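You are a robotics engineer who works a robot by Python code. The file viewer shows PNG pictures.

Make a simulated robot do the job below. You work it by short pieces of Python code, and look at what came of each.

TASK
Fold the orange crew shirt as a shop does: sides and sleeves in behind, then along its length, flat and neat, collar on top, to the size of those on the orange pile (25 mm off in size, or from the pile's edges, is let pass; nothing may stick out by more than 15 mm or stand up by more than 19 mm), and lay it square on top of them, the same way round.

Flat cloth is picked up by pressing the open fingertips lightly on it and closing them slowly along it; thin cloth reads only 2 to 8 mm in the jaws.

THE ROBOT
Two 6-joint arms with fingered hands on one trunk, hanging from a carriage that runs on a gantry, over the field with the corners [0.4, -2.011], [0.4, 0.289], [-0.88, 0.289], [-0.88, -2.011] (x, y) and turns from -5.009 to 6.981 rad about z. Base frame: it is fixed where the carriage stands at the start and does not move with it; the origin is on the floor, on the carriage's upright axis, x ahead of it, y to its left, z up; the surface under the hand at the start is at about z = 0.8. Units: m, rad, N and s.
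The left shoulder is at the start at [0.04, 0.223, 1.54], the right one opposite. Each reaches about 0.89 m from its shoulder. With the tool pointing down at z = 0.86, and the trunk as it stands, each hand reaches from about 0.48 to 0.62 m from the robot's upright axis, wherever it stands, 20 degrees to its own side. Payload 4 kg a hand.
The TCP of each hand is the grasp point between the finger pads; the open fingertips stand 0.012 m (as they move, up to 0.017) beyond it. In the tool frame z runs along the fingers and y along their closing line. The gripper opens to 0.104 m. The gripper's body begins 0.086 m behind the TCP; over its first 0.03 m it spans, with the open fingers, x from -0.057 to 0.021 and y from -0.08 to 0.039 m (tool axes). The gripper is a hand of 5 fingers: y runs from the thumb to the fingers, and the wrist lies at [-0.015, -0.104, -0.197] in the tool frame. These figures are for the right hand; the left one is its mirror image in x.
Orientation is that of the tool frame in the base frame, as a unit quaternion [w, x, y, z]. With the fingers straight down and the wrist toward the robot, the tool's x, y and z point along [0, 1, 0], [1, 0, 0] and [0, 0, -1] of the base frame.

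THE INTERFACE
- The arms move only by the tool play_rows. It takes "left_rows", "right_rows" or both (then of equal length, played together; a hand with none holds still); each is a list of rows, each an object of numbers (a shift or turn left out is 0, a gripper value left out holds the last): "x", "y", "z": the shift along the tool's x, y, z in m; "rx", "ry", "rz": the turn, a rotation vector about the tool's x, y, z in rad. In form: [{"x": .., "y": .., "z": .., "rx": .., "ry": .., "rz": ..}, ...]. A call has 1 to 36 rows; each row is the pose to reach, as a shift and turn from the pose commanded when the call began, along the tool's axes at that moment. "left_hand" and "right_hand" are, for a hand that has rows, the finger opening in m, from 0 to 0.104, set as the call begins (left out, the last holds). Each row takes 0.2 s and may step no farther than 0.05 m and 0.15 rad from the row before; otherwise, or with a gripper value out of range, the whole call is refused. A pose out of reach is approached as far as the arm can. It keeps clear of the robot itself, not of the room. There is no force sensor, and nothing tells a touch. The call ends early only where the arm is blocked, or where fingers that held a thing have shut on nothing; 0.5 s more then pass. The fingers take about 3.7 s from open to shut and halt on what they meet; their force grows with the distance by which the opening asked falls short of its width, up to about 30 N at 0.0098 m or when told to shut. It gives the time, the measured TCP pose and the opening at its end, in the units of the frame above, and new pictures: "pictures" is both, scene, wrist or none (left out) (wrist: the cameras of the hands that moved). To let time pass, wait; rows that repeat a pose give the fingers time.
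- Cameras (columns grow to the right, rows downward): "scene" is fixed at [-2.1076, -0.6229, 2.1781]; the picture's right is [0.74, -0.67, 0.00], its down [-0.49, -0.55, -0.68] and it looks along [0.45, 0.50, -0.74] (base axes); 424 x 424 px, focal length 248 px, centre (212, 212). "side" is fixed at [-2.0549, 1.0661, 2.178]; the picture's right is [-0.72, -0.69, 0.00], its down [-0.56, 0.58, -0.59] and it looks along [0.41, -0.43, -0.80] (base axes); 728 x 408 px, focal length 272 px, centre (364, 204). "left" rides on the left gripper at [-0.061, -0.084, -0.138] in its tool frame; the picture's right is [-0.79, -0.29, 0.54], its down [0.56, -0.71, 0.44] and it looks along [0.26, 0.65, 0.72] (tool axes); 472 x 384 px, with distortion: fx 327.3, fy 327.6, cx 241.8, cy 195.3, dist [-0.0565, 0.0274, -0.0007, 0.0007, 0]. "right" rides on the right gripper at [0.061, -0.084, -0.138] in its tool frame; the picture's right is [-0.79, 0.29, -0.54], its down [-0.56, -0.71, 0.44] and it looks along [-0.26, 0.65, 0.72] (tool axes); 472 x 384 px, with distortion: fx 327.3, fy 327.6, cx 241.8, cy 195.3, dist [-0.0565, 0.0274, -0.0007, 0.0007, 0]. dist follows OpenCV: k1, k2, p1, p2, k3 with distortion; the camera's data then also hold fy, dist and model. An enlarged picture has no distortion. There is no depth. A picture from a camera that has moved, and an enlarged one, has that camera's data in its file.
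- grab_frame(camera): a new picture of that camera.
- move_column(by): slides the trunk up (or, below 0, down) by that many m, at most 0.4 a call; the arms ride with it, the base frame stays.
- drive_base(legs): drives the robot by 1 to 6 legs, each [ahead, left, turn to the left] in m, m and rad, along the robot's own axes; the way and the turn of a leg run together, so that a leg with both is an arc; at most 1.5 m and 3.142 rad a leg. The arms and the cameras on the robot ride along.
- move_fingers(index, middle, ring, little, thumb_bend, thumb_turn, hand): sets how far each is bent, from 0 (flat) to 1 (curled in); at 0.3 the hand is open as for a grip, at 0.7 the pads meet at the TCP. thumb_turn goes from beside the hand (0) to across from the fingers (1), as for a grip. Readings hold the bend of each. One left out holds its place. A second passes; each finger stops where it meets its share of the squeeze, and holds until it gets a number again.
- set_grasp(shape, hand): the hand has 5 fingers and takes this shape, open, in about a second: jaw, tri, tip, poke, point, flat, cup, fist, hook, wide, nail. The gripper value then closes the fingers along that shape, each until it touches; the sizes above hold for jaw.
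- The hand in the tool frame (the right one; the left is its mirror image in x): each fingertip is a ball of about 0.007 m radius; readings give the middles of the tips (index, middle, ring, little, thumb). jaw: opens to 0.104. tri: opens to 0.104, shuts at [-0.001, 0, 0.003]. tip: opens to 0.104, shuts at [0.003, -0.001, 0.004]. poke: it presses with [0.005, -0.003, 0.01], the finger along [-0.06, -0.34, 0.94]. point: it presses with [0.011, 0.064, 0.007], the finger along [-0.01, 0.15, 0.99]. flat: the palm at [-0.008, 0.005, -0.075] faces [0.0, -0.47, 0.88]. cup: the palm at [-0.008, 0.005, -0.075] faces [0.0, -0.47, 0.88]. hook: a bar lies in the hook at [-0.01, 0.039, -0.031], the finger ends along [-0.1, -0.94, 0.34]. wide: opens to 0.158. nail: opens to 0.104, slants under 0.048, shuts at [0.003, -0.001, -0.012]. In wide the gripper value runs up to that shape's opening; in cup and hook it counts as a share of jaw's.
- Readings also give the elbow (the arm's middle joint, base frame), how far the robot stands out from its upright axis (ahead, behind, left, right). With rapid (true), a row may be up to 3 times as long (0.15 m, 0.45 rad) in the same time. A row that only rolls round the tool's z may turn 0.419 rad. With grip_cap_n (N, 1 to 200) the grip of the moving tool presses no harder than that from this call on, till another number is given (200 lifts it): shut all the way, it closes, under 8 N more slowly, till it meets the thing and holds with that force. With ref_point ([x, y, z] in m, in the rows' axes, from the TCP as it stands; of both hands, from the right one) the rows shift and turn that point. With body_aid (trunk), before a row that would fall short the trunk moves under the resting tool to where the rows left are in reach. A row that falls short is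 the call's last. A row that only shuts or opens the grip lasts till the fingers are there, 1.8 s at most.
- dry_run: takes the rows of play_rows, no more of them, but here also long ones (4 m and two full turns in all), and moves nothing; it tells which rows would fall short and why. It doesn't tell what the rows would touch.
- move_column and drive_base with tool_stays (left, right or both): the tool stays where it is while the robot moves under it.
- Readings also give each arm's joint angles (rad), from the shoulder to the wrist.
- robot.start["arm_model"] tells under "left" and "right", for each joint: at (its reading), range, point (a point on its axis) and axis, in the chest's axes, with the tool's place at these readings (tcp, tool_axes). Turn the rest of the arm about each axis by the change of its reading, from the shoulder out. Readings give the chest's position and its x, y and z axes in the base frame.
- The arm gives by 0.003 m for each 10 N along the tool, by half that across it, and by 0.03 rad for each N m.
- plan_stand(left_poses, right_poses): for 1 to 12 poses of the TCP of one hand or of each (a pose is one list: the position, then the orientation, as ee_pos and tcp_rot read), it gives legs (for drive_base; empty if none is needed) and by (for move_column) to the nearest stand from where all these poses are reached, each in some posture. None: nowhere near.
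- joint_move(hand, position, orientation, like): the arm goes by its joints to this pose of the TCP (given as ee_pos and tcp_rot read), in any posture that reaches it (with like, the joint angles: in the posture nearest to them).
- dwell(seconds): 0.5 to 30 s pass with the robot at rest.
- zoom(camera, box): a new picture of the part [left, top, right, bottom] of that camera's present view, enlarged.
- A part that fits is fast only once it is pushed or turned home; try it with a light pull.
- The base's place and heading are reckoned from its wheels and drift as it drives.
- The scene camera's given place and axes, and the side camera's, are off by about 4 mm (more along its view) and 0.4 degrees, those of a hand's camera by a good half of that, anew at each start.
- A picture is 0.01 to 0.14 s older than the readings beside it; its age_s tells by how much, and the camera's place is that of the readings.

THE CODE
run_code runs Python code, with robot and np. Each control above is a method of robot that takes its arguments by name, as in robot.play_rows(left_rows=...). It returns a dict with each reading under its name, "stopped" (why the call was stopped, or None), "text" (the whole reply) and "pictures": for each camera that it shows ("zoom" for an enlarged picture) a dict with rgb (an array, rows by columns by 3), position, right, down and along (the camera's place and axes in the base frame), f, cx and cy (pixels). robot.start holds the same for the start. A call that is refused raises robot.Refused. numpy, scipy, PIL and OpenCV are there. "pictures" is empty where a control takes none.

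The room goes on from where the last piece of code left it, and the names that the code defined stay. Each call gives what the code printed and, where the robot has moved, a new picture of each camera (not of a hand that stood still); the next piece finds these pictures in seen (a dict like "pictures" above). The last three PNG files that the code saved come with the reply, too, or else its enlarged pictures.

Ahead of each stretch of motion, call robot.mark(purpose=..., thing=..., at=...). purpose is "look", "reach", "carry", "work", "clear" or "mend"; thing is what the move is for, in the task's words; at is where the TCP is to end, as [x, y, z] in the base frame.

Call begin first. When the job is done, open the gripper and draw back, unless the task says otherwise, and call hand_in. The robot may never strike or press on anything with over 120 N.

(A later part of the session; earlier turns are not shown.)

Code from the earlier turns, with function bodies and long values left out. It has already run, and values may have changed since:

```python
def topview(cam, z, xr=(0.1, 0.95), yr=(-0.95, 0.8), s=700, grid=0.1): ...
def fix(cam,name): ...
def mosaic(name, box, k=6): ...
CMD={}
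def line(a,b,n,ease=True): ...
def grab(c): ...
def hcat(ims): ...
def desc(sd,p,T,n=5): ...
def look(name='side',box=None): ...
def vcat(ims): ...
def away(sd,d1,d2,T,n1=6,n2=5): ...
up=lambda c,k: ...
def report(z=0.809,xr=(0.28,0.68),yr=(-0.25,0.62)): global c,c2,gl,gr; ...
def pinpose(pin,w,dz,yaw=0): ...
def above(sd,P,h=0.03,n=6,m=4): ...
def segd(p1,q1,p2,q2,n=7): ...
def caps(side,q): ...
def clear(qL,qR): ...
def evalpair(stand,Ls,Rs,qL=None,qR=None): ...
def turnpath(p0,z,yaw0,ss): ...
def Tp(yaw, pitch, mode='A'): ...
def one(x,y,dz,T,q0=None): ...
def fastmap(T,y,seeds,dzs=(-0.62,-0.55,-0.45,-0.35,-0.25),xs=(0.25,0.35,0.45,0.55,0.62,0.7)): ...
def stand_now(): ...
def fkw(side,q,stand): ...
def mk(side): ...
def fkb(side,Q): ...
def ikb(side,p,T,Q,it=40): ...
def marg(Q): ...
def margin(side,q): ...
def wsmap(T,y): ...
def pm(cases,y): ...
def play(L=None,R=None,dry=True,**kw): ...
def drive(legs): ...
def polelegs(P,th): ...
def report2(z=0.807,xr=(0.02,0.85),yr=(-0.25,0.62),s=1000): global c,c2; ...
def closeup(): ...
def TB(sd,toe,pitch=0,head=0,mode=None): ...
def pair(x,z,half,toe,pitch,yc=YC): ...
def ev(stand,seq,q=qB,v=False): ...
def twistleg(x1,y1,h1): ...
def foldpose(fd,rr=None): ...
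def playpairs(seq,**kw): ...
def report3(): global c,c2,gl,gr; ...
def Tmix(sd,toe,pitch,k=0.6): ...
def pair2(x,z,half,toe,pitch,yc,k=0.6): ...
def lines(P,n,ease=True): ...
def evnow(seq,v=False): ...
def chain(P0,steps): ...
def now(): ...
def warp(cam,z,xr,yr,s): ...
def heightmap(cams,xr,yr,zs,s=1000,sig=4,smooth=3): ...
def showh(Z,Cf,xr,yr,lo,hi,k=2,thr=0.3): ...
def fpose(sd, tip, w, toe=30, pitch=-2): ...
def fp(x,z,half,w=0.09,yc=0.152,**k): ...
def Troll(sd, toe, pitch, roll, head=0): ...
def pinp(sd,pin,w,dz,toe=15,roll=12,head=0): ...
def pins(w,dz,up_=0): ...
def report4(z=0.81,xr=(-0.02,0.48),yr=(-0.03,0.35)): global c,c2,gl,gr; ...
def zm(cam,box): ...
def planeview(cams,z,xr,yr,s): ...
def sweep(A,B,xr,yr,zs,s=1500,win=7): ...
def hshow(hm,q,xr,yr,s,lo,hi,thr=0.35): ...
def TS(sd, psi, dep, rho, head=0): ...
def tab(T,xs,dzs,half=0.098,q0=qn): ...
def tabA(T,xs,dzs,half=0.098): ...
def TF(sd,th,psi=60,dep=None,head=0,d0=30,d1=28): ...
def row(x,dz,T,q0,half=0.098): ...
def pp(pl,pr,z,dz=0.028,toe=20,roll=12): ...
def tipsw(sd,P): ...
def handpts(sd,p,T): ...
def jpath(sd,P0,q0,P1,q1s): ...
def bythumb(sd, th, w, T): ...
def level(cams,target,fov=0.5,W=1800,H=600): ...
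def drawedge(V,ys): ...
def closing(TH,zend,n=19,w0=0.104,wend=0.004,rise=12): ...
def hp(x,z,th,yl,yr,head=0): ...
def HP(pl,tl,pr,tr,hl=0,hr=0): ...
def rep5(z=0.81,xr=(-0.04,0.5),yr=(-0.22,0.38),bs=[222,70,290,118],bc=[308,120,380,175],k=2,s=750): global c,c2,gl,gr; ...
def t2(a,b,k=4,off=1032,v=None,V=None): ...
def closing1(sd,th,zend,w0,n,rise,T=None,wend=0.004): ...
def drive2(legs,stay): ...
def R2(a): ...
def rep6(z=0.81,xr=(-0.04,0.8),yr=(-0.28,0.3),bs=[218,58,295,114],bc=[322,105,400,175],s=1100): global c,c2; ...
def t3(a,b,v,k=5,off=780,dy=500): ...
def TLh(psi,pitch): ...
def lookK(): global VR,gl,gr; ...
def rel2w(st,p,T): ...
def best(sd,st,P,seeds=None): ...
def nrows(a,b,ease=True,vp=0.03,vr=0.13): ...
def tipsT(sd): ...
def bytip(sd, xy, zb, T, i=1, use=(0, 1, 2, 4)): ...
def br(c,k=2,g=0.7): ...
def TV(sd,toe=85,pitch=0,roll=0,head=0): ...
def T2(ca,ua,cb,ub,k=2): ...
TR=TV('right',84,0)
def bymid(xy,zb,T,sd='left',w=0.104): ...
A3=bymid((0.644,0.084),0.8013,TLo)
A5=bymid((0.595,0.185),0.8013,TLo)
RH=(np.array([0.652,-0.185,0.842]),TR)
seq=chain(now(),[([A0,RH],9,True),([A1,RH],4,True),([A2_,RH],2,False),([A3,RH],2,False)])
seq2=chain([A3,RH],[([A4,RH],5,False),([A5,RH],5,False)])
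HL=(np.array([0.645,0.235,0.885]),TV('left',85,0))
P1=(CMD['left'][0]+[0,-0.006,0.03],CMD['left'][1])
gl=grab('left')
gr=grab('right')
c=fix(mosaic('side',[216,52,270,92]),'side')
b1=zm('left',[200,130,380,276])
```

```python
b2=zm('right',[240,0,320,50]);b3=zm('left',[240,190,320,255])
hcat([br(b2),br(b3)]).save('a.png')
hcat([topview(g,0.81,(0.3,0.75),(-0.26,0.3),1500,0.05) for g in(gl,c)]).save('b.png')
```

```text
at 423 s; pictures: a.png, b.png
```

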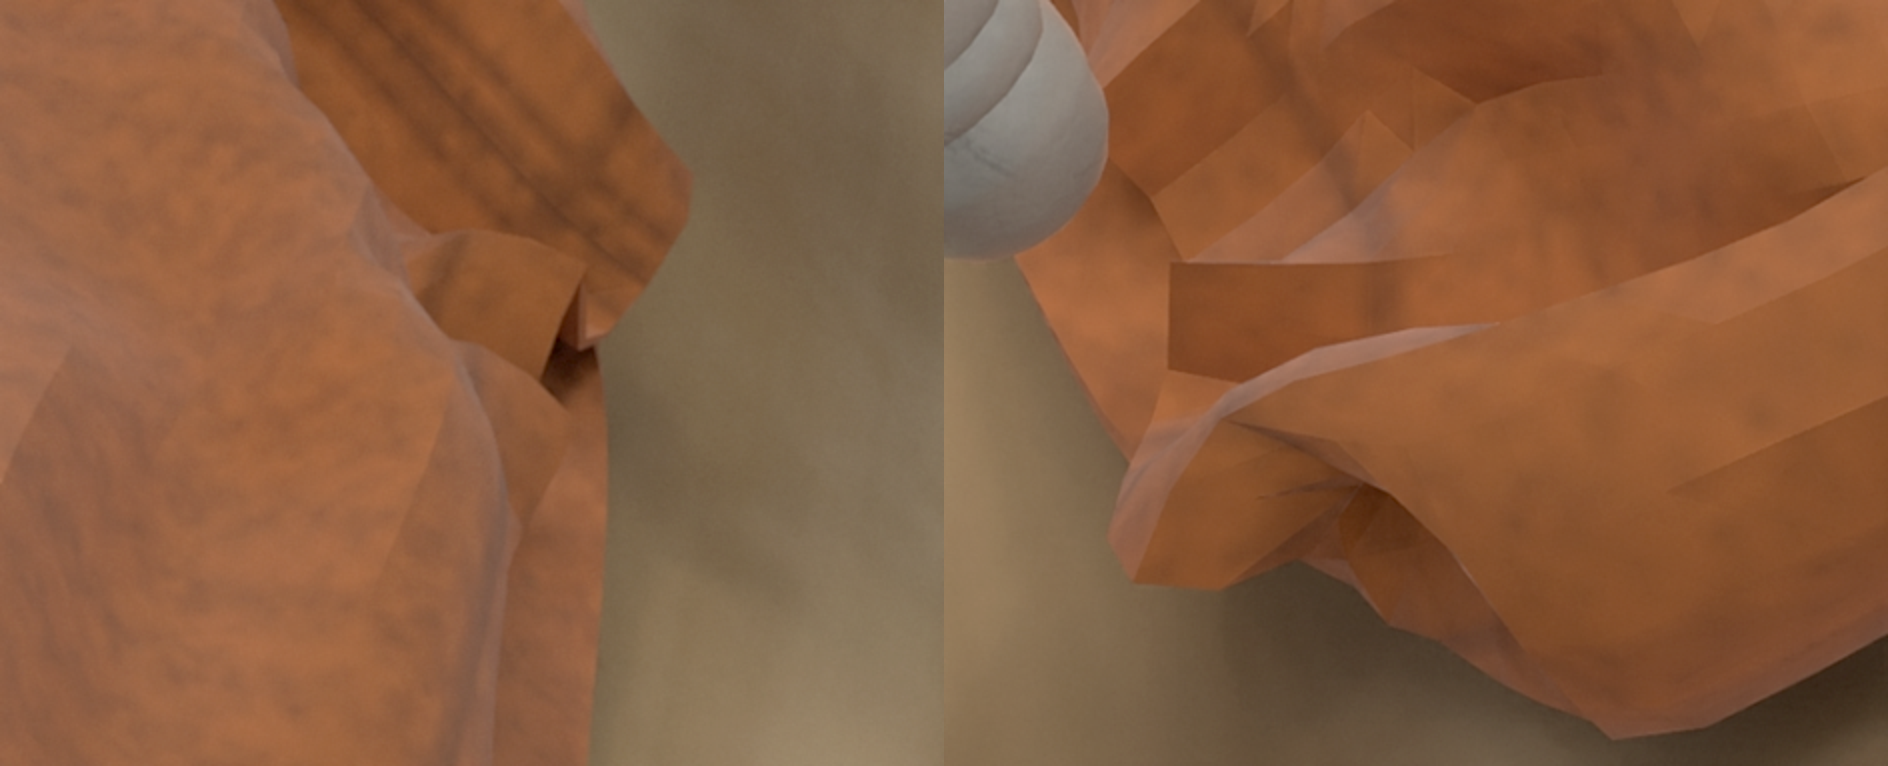

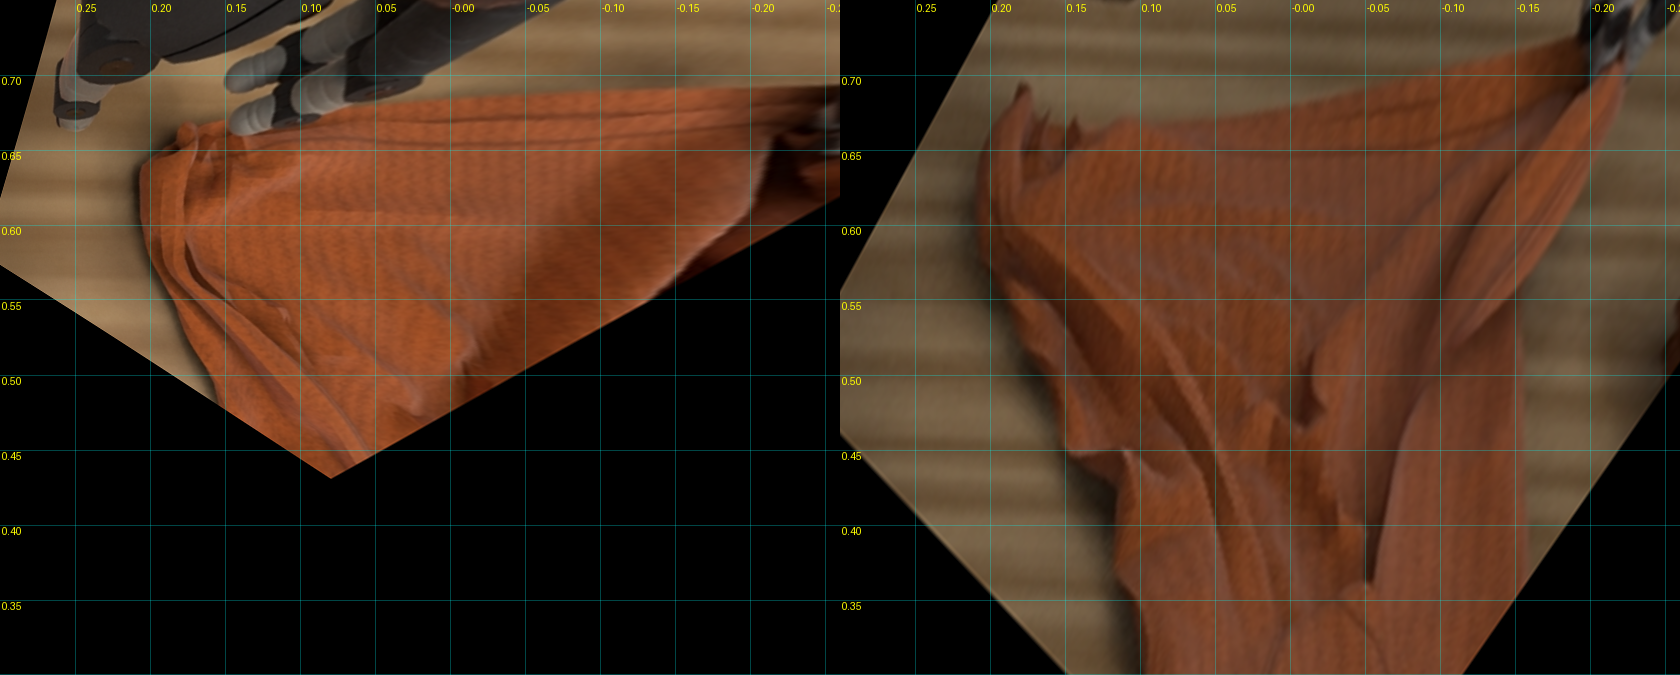

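```python
TLo=TV('left',80,0);w=0.06
B0=bymid((0.651,0.156),0.835,TLo,w=w);B1=bymid((0.651,0.157),0.811,TLo,w=w);B2=bymid((0.647,0.177),0.807,TLo,w=w);B3=bymid((0.644,0.184),0.8016,TLo,w=w);B4=bymid((0.620,0.222),0.8013,TLo,w=w)
RH2=(RH[0]+[0,0.015,-0.005],TR)
seq=chain(now(),[([B0,RH],4,True),([B1,RH],3,True),([B2,RH],2,False),([B3,RH],2,False),([B4,RH2],6,False)])
_=evnow(seq)
robot.mark(purpose='mend',thing='orange crew shirt, rolled left flap',at=B4[0].tolist())
r=playpairs(seq)
gl=grab('left');c=fix(mosaic('side',[216,52,270,92]),'side');b1=zm('left',[150,130,330,276])
hcat([br(gl),br(b1)]).save('a.png');up(c,3).save('b.png')
```

```text
err 0.0000 margin 0.18 sv 0.114 clear 0.260
t 426.7 stopped None chest [0.1513, 0.0263, 1.3758] base [0.1505, 0.0258, 0.001]
  left [0.604  0.2559 0.8141] dev [ 0.5 -0.8  1.8] rot [-0.004 -0.    -0.004] w 0.0605 bend [0.47, 0.46, 0.47, 0.47, 0.47, 1.0] tipz [0.803  0.8029 0.8077 0.82   0.8033]
  right [ 0.6523 -0.1696  0.8375] dev [0.3 0.4 0.5] rot [ 0.004 -0.002  0.001] w 0.0 bend [0.7, 0.7, 0.72, 0.72, 0.7, 1.0] tipz [0.8263 0.8251 0.8296 0.8419 0.8256]
at 427 s; pictures: scene, right, left, side, a.png, b.png
```

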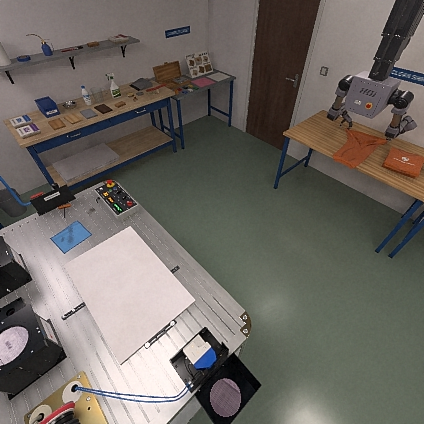

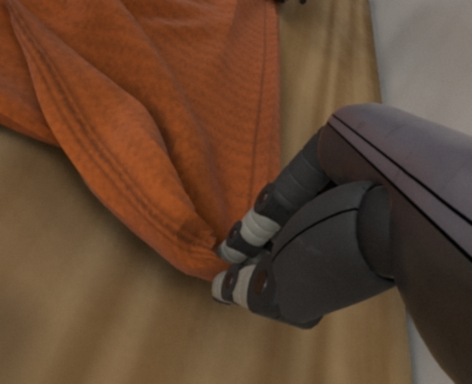

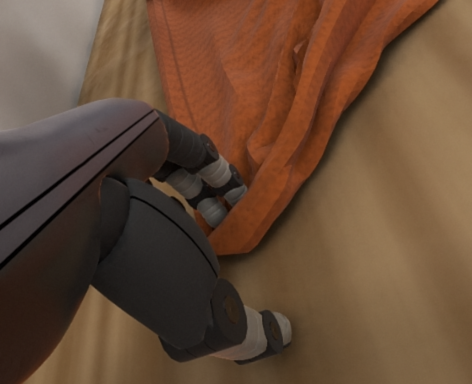

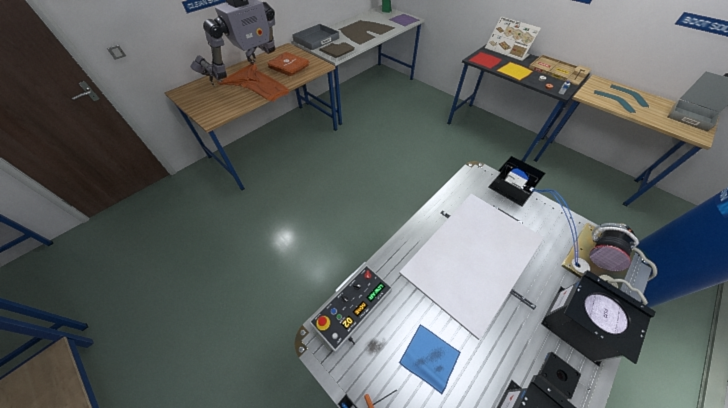

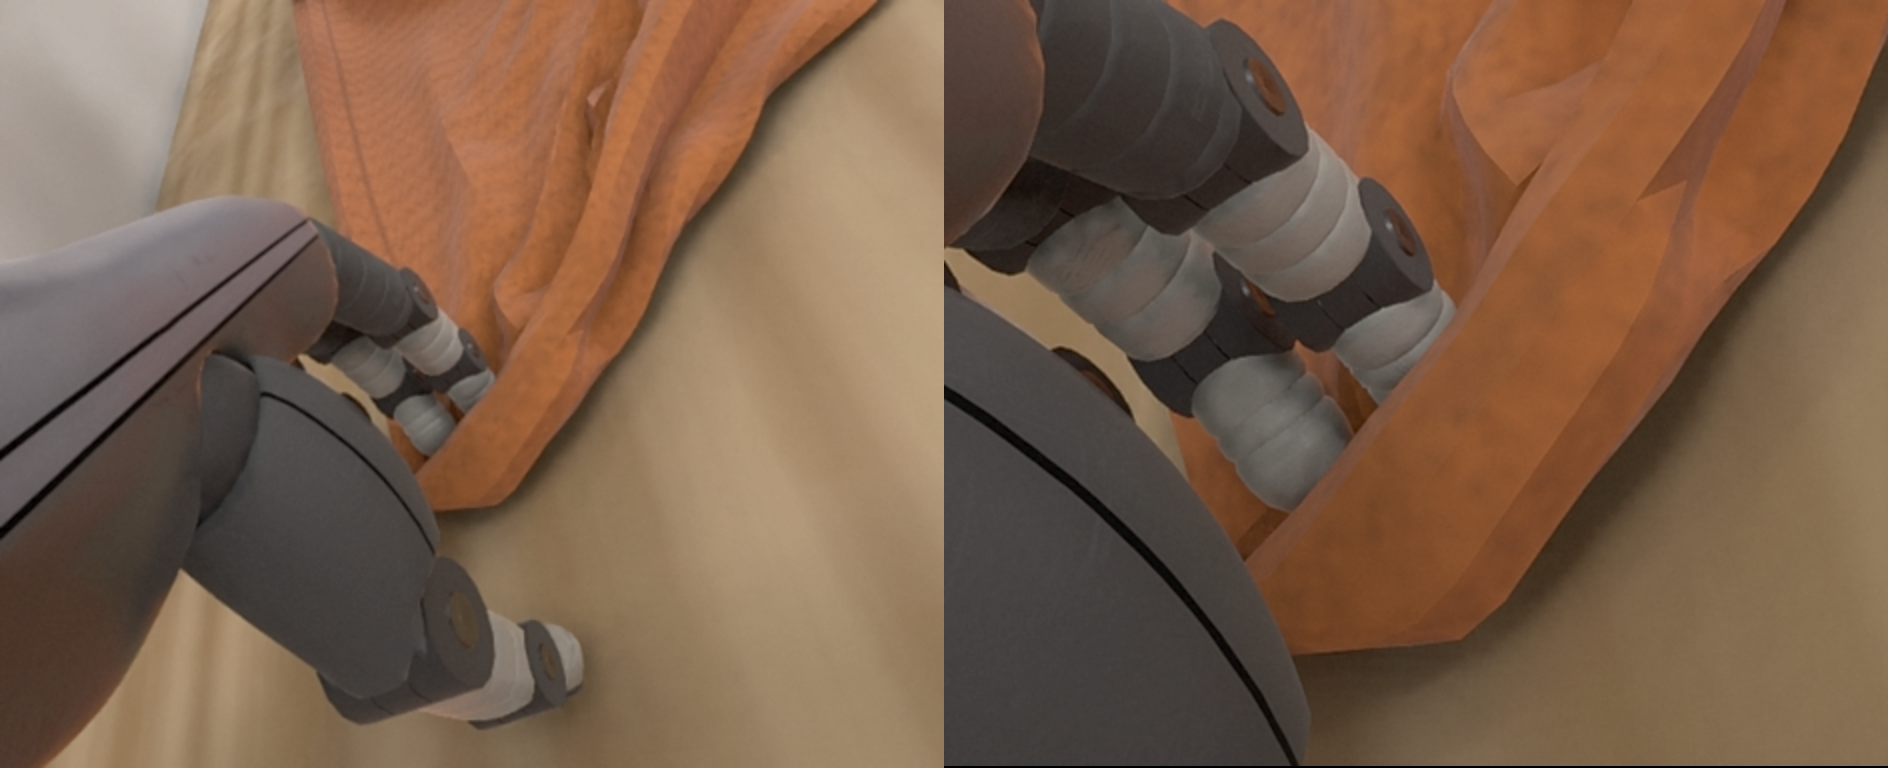

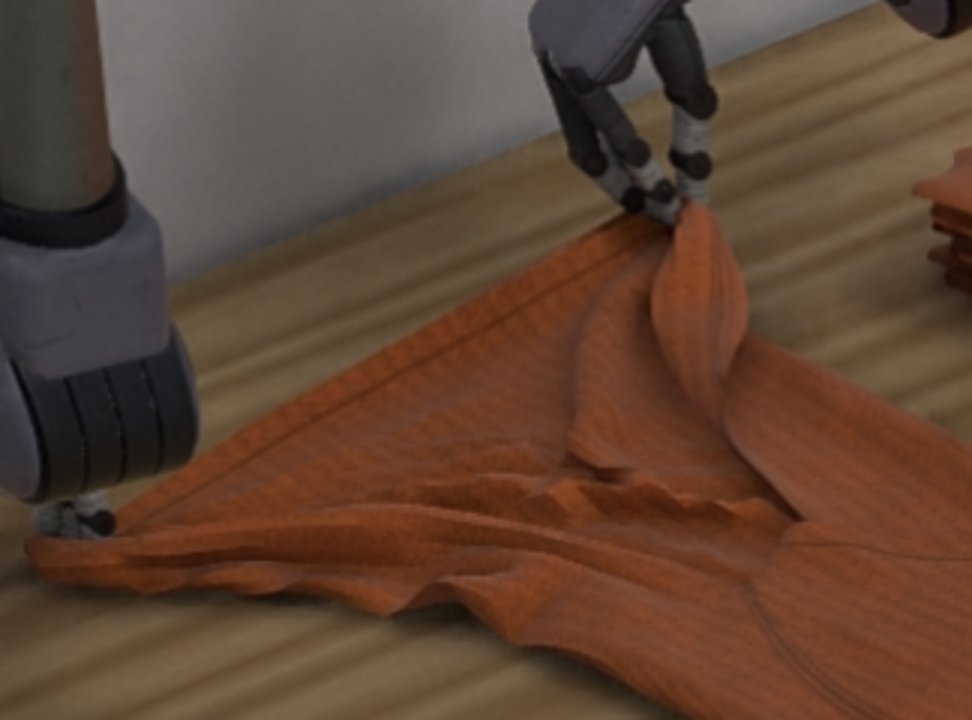

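```python
HL=(np.array([0.625,0.222,0.86]),TV('left',75,0))
robot.mark(purpose='mend',thing='orange crew shirt, left hem corner',at=[0.615,0.225,0.813])
P1=(CMD['left'][0]+[0,-0.008,0.03],CMD['left'][1])
r=play(L=line(CMD['left'],P1,3,False)+line(P1,HL,4),lh=0.036)
gl=grab('left');c=fix(mosaic('side',[216,62,246,88]),'side');c2=fix(mosaic('scene',[338,112,368,140]),'scene');b1=zm('left',[190,180,330,294])
hcat([br(gl),br(b1)]).save('a.png');hcat([up(c,5),up(c2,5)]).save('b.png')
topview(b1,0.808,(0.55,0.68),(0.14,0.28),5000,0.02).save('c.png')
```

```text
t 428.5 stopped None chest [0.151, 0.0264, 1.3758] base [0.1505, 0.0259, 0.001]
  left [0.6242 0.2223 0.8607] dev [-0.8  0.3  0.7] rot [0.004 0.003 0.001] w 0.0357 bend [0.56, 0.56, 0.56, 0.56, 0.56, 1.0] tipz [0.8491 0.8494 0.8533 0.8658 0.8512]
  right [ 0.6519 -0.1696  0.8374] dev [-0.1  0.4  0.4] rot [ 0.002 -0.002 -0.001] w 0.0 bend [0.7, 0.7, 0.72, 0.72, 0.7, 1.0] tipz [0.8262 0.825  0.8309 0.8418 0.8255]
at 428 s; pictures: scene, left, side, a.png, b.png, c.png
```

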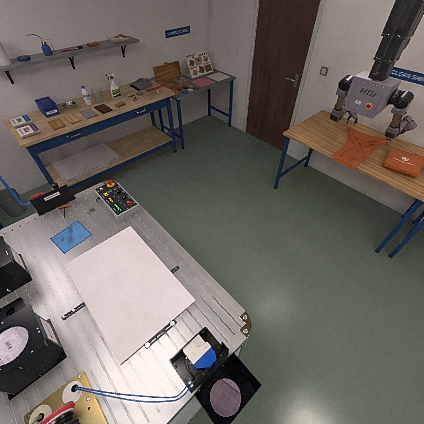

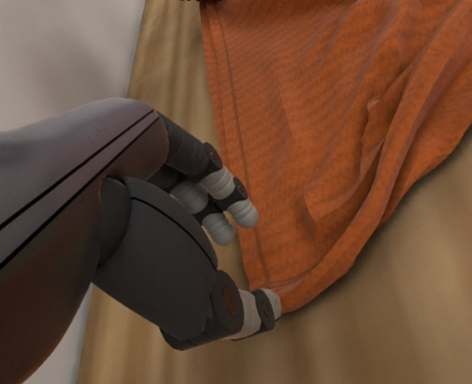

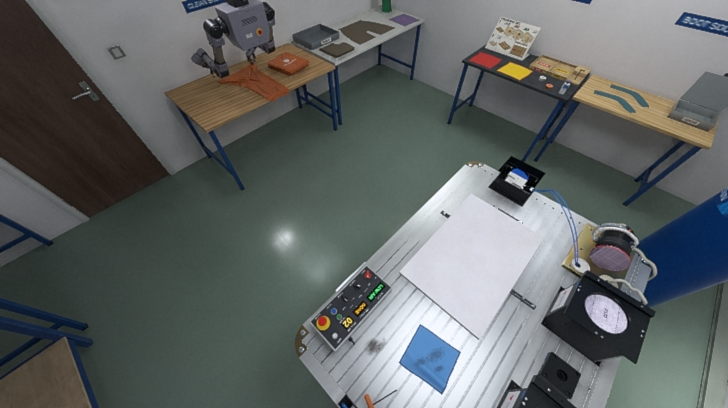

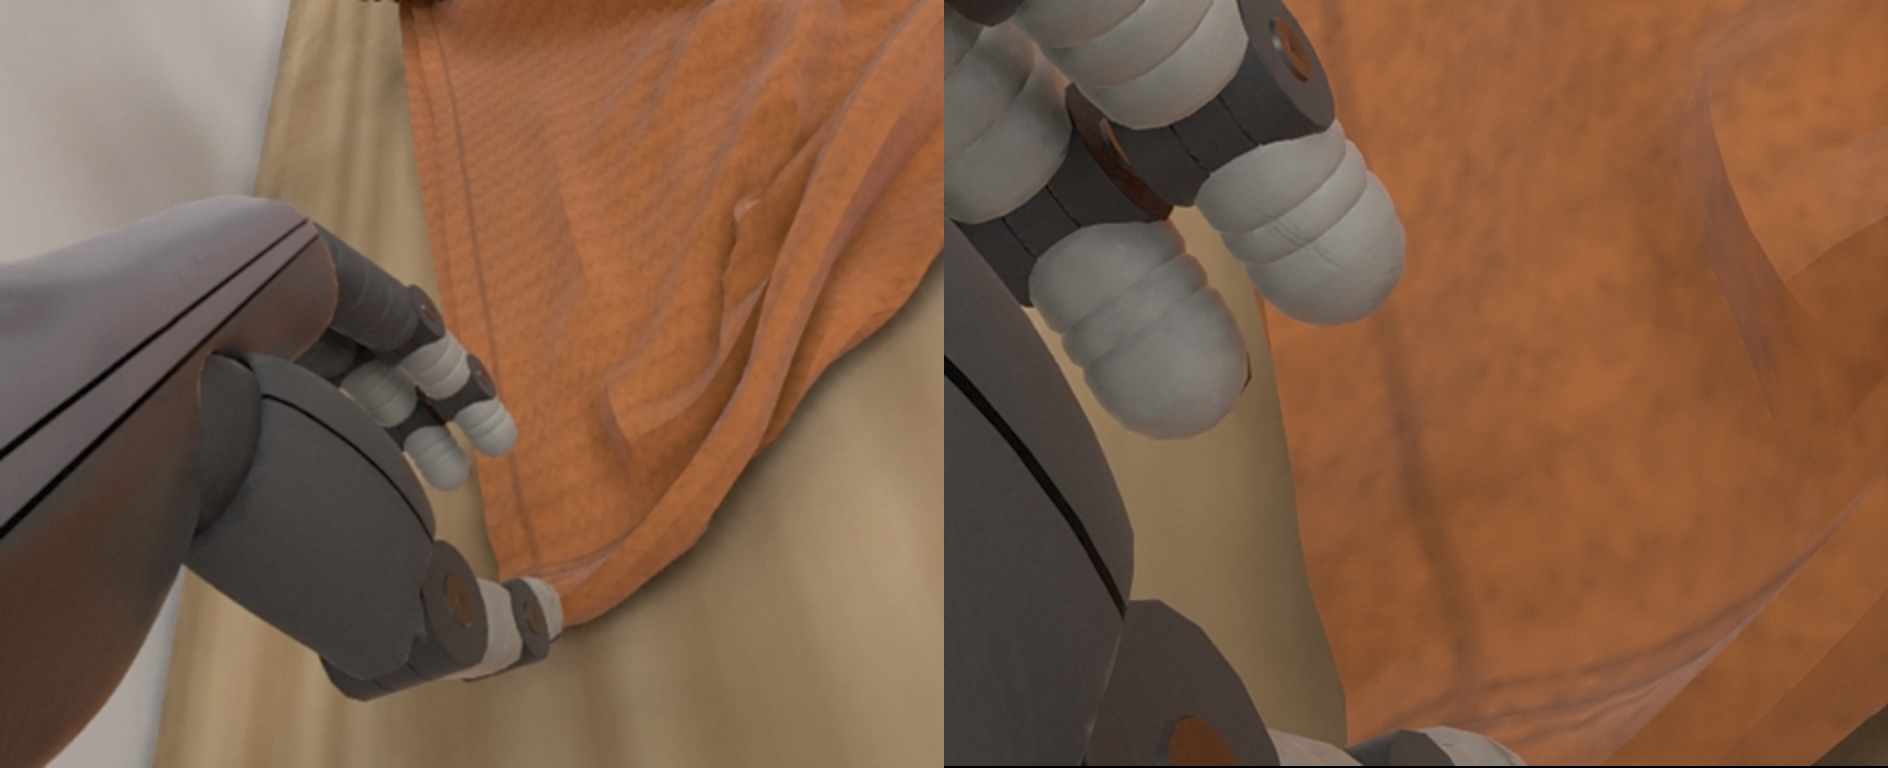

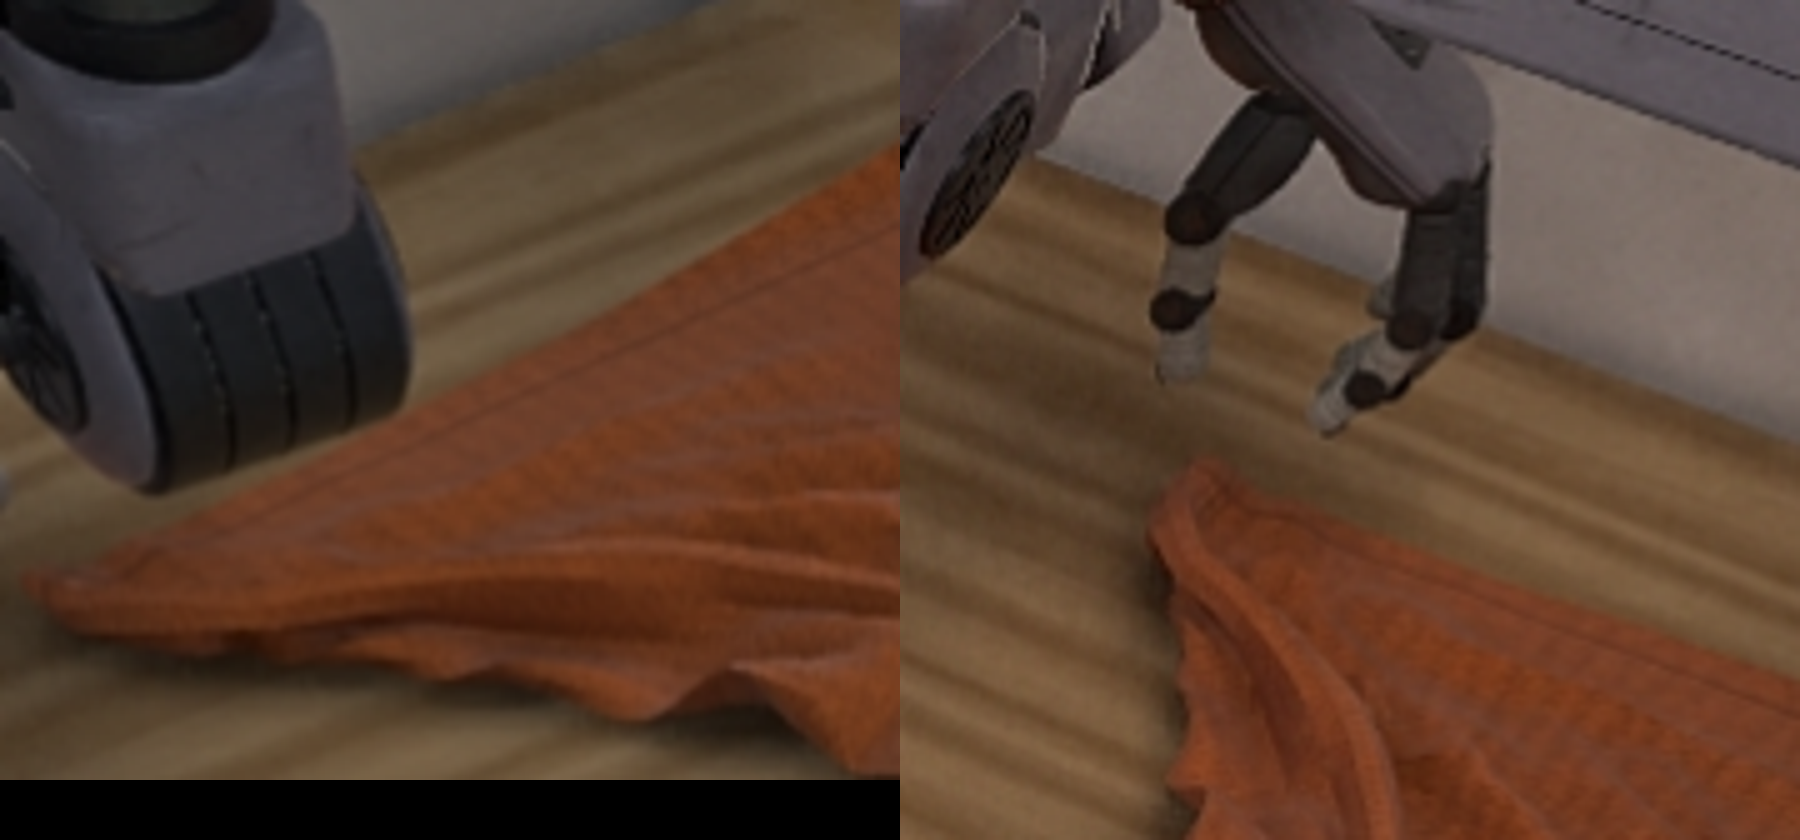

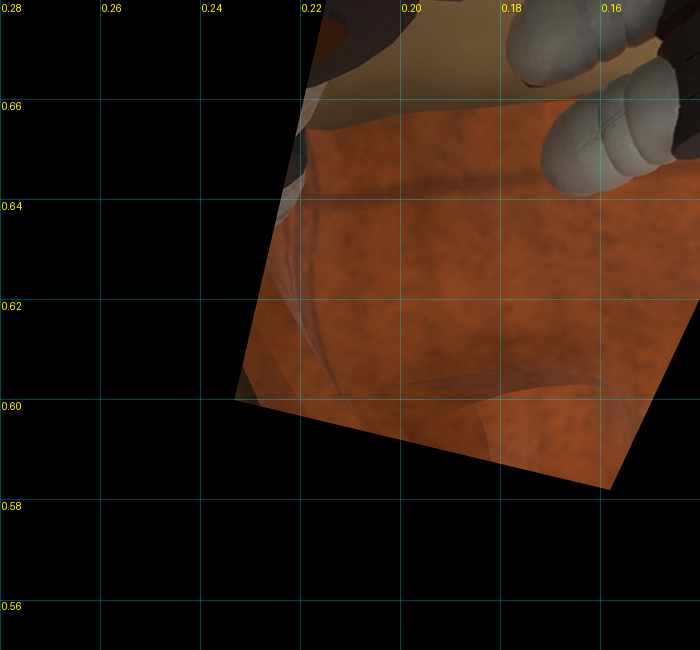

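```python
TLo=TV('left',82,2)
GL=(np.array([0.637,0.219,0.8128]),TLo)
seq=chain(now(),[([(GL[0]+[0,0,0.02],TLo),RH2],3,False),([GL,RH2],3,True)])
r=playpairs(seq)
RH3=(RH2[0]+[0,0.018,-0.003],TR)
r=playpairs(chain(now(),[([GL,RH3],4,False),([GL,RH3],3,False)]),lh=0.0,grip_cap_n=20)
UL=(np.array([0.632,0.222,0.842]),TLo)
r=playpairs(chain(now(),[([UL,RH3],4,True)]))
gl=grab('left');c=fix(mosaic('side',[216,52,270,92]),'side');c2=fix(mosaic('scene',[338,112,368,140]),'scene')
hcat([br(gl),up(c,3)]).save('a.png');up(c2,5).save('b.png')
```

```text
t 430.2 stopped None chest [0.1512, 0.0264, 1.3758] base [0.1505, 0.0258, 0.001]
  left [0.6366 0.2193 0.8133] dev [-0.4  0.3  0.5] rot [-0.001  0.002  0.003] w 0.0357 bend [0.56, 0.56, 0.56, 0.56, 0.56, 1.0] tipz [0.8027 0.803  0.8068 0.8194 0.8028]
  right [ 0.6521 -0.1697  0.8375] dev [0.1 0.3 0.5] rot [ 0.002 -0.004 -0.001] w 0.0 bend [0.7, 0.7, 0.72, 0.72, 0.7, 1.0] tipz [0.8263 0.8251 0.8311 0.842  0.8256]
t 432.0 stopped None chest [0.1512, 0.0263, 1.3758] base [0.1505, 0.0258, 0.001]
  left [0.6369 0.2189 0.8145] dev [-0.1 -0.1  1.7] rot [0.001 0.003 0.003] w 0.0 bend [0.67, 0.7, 0.71, 0.71, 0.7, 1.0] tipz [0.8028 0.8014 0.8054 0.8188 0.8021]
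  right [ 0.6523 -0.1521  0.834 ] dev [ 0.3 -0.1  0. ] rot [ 0.002 -0.004 -0.001] w 0.0 bend [0.7, 0.7, 0.72, 0.72, 0.7, 1.0] tipz [0.8228 0.8221 0.8276 0.8385 0.8221]
t 433.5 stopped None chest [0.1512, 0.0263, 1.3758] base [0.1505, 0.0258, 0.001]
  left [0.6323 0.2218 0.8422] dev [ 0.3 -0.2  0.2] rot [-0.001  0.002  0.005] w 0.0 bend [0.7, 0.7, 0.71, 0.72, 0.7, 1.0] tipz [0.8315 0.8291 0.8347 0.8473 0.8304]
  right [ 0.6522 -0.1523  0.834 ] dev [ 0.2 -0.3  0. ] rot [ 0.002 -0.004 -0.001] w 0.0 bend [0.7, 0.7, 0.72, 0.72, 0.69, 1.0] tipz [0.8228 0.8221 0.8276 0.8385 0.8221]
at 434 s; pictures: scene, right, left, side, a.png, b.png
```

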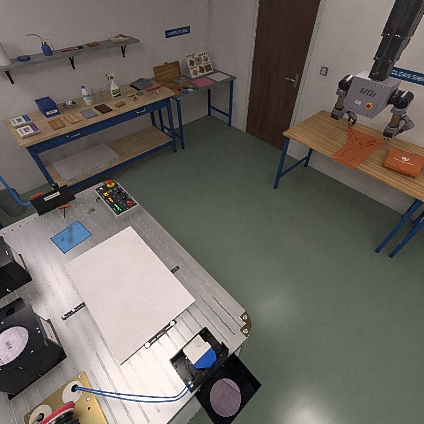

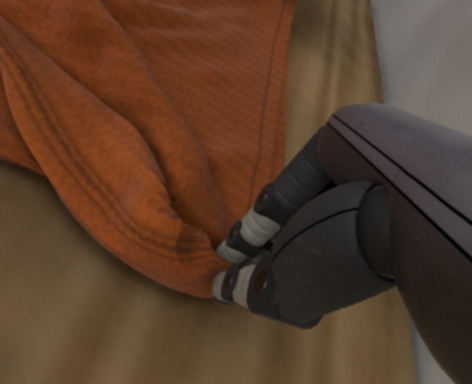

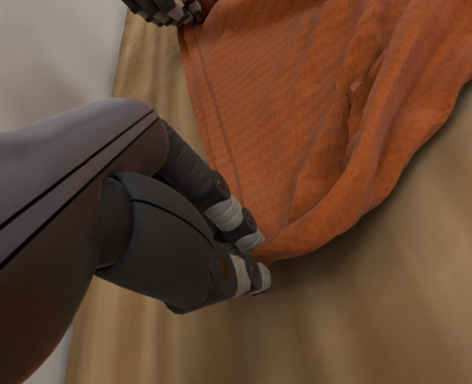

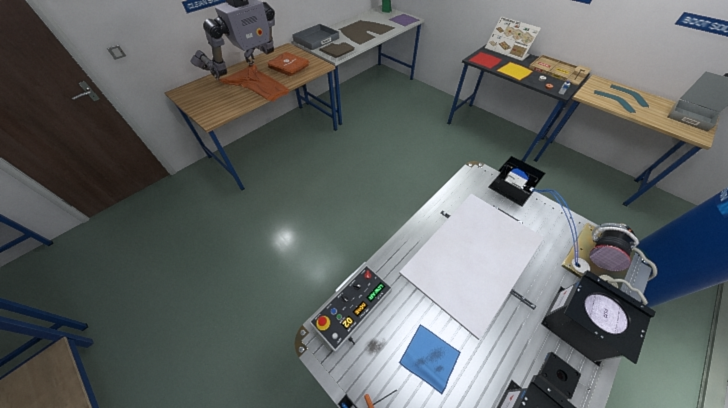

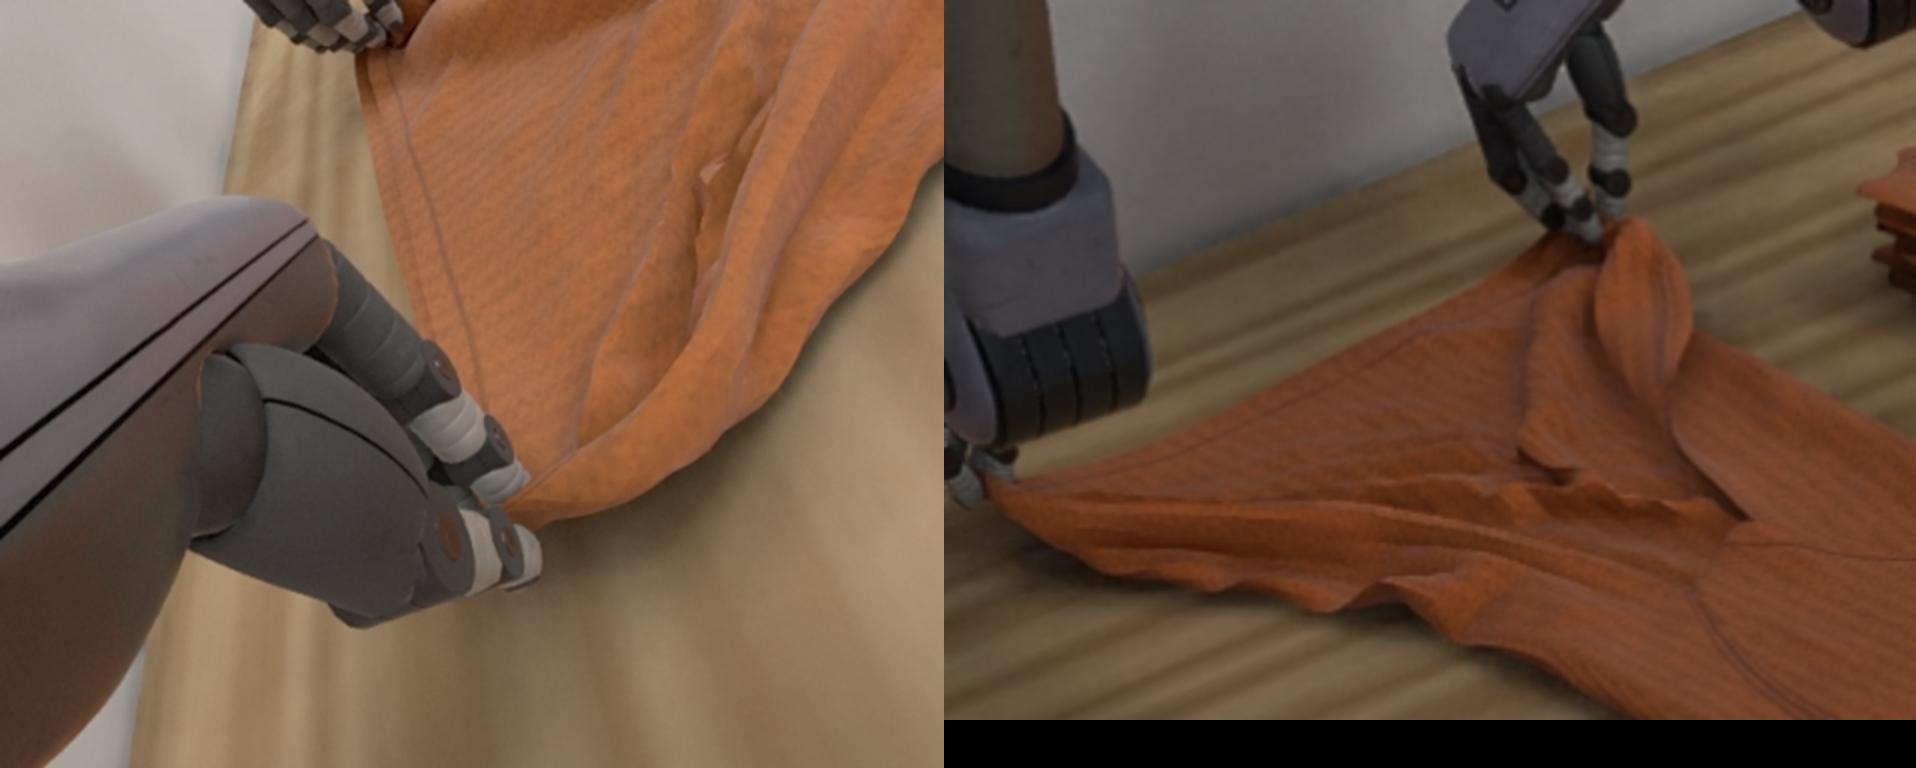

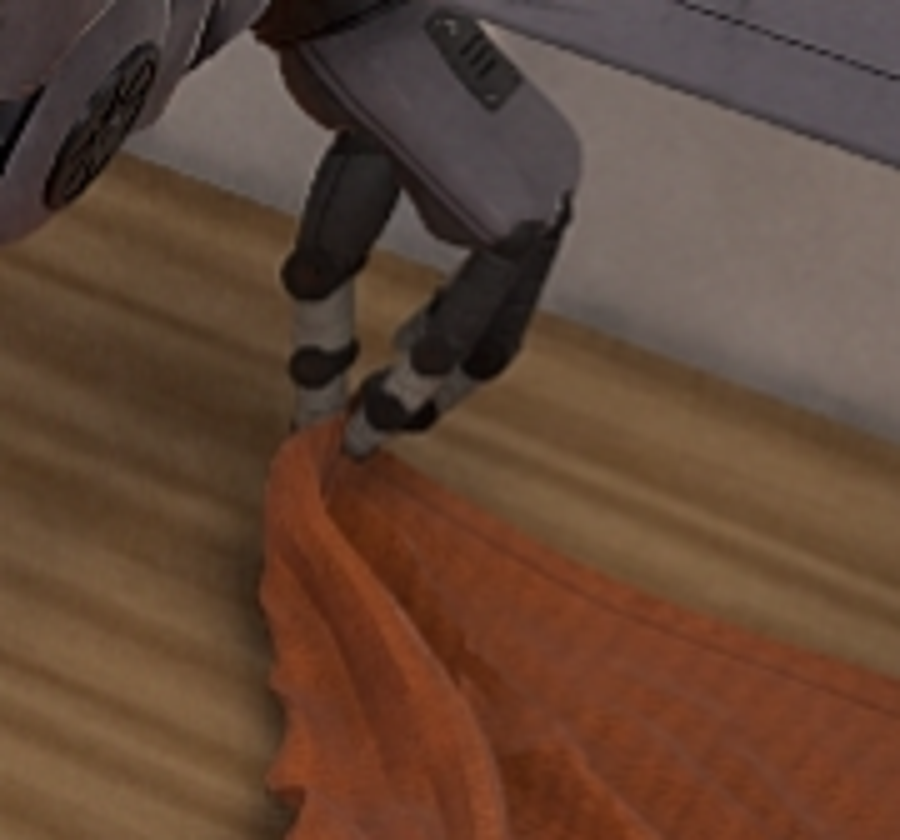

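```python
RH4=(np.array([0.648,-0.192,0.838]),TR)
robot.mark(purpose='mend',thing='orange crew shirt, right hem corner',at=RH4[0].tolist())
r=play(R=[CMD['right']]*2+line(CMD['right'],RH4,8,False),rh=0.0,grip_cap_n=4)
gl=grab('left');gr=grab('right');c=fix(mosaic('side',[216,52,270,92]),'side');a1=zm('left',[160,0,250,73])
hcat([br(gl),br(gr)]).save('a.png');hcat([up(c,3),br(a1)]).save('b.png')
```

```text
t 436.1 stopped None chest [0.151, 0.0263, 1.3758] base [0.1505, 0.0258, 0.001]
  left [0.6313 0.2218 0.8419] dev [-0.7 -0.2 -0.1] rot [-0.001  0.002  0.003] w 0.0 bend [0.7, 0.7, 0.71, 0.72, 0.7, 1.0] tipz [0.8312 0.8288 0.8344 0.847  0.8301]
  right [ 0.6474 -0.1915  0.8381] dev [-0.6  0.5  0.1] rot [ 0.004 -0.002  0.001] w 0.0 bend [0.7, 0.7, 0.72, 0.72, 0.7, 1.0] tipz [0.827  0.8245 0.8316 0.8425 0.8274]
at 436 s; pictures: scene, right, side, a.png, b.png
```

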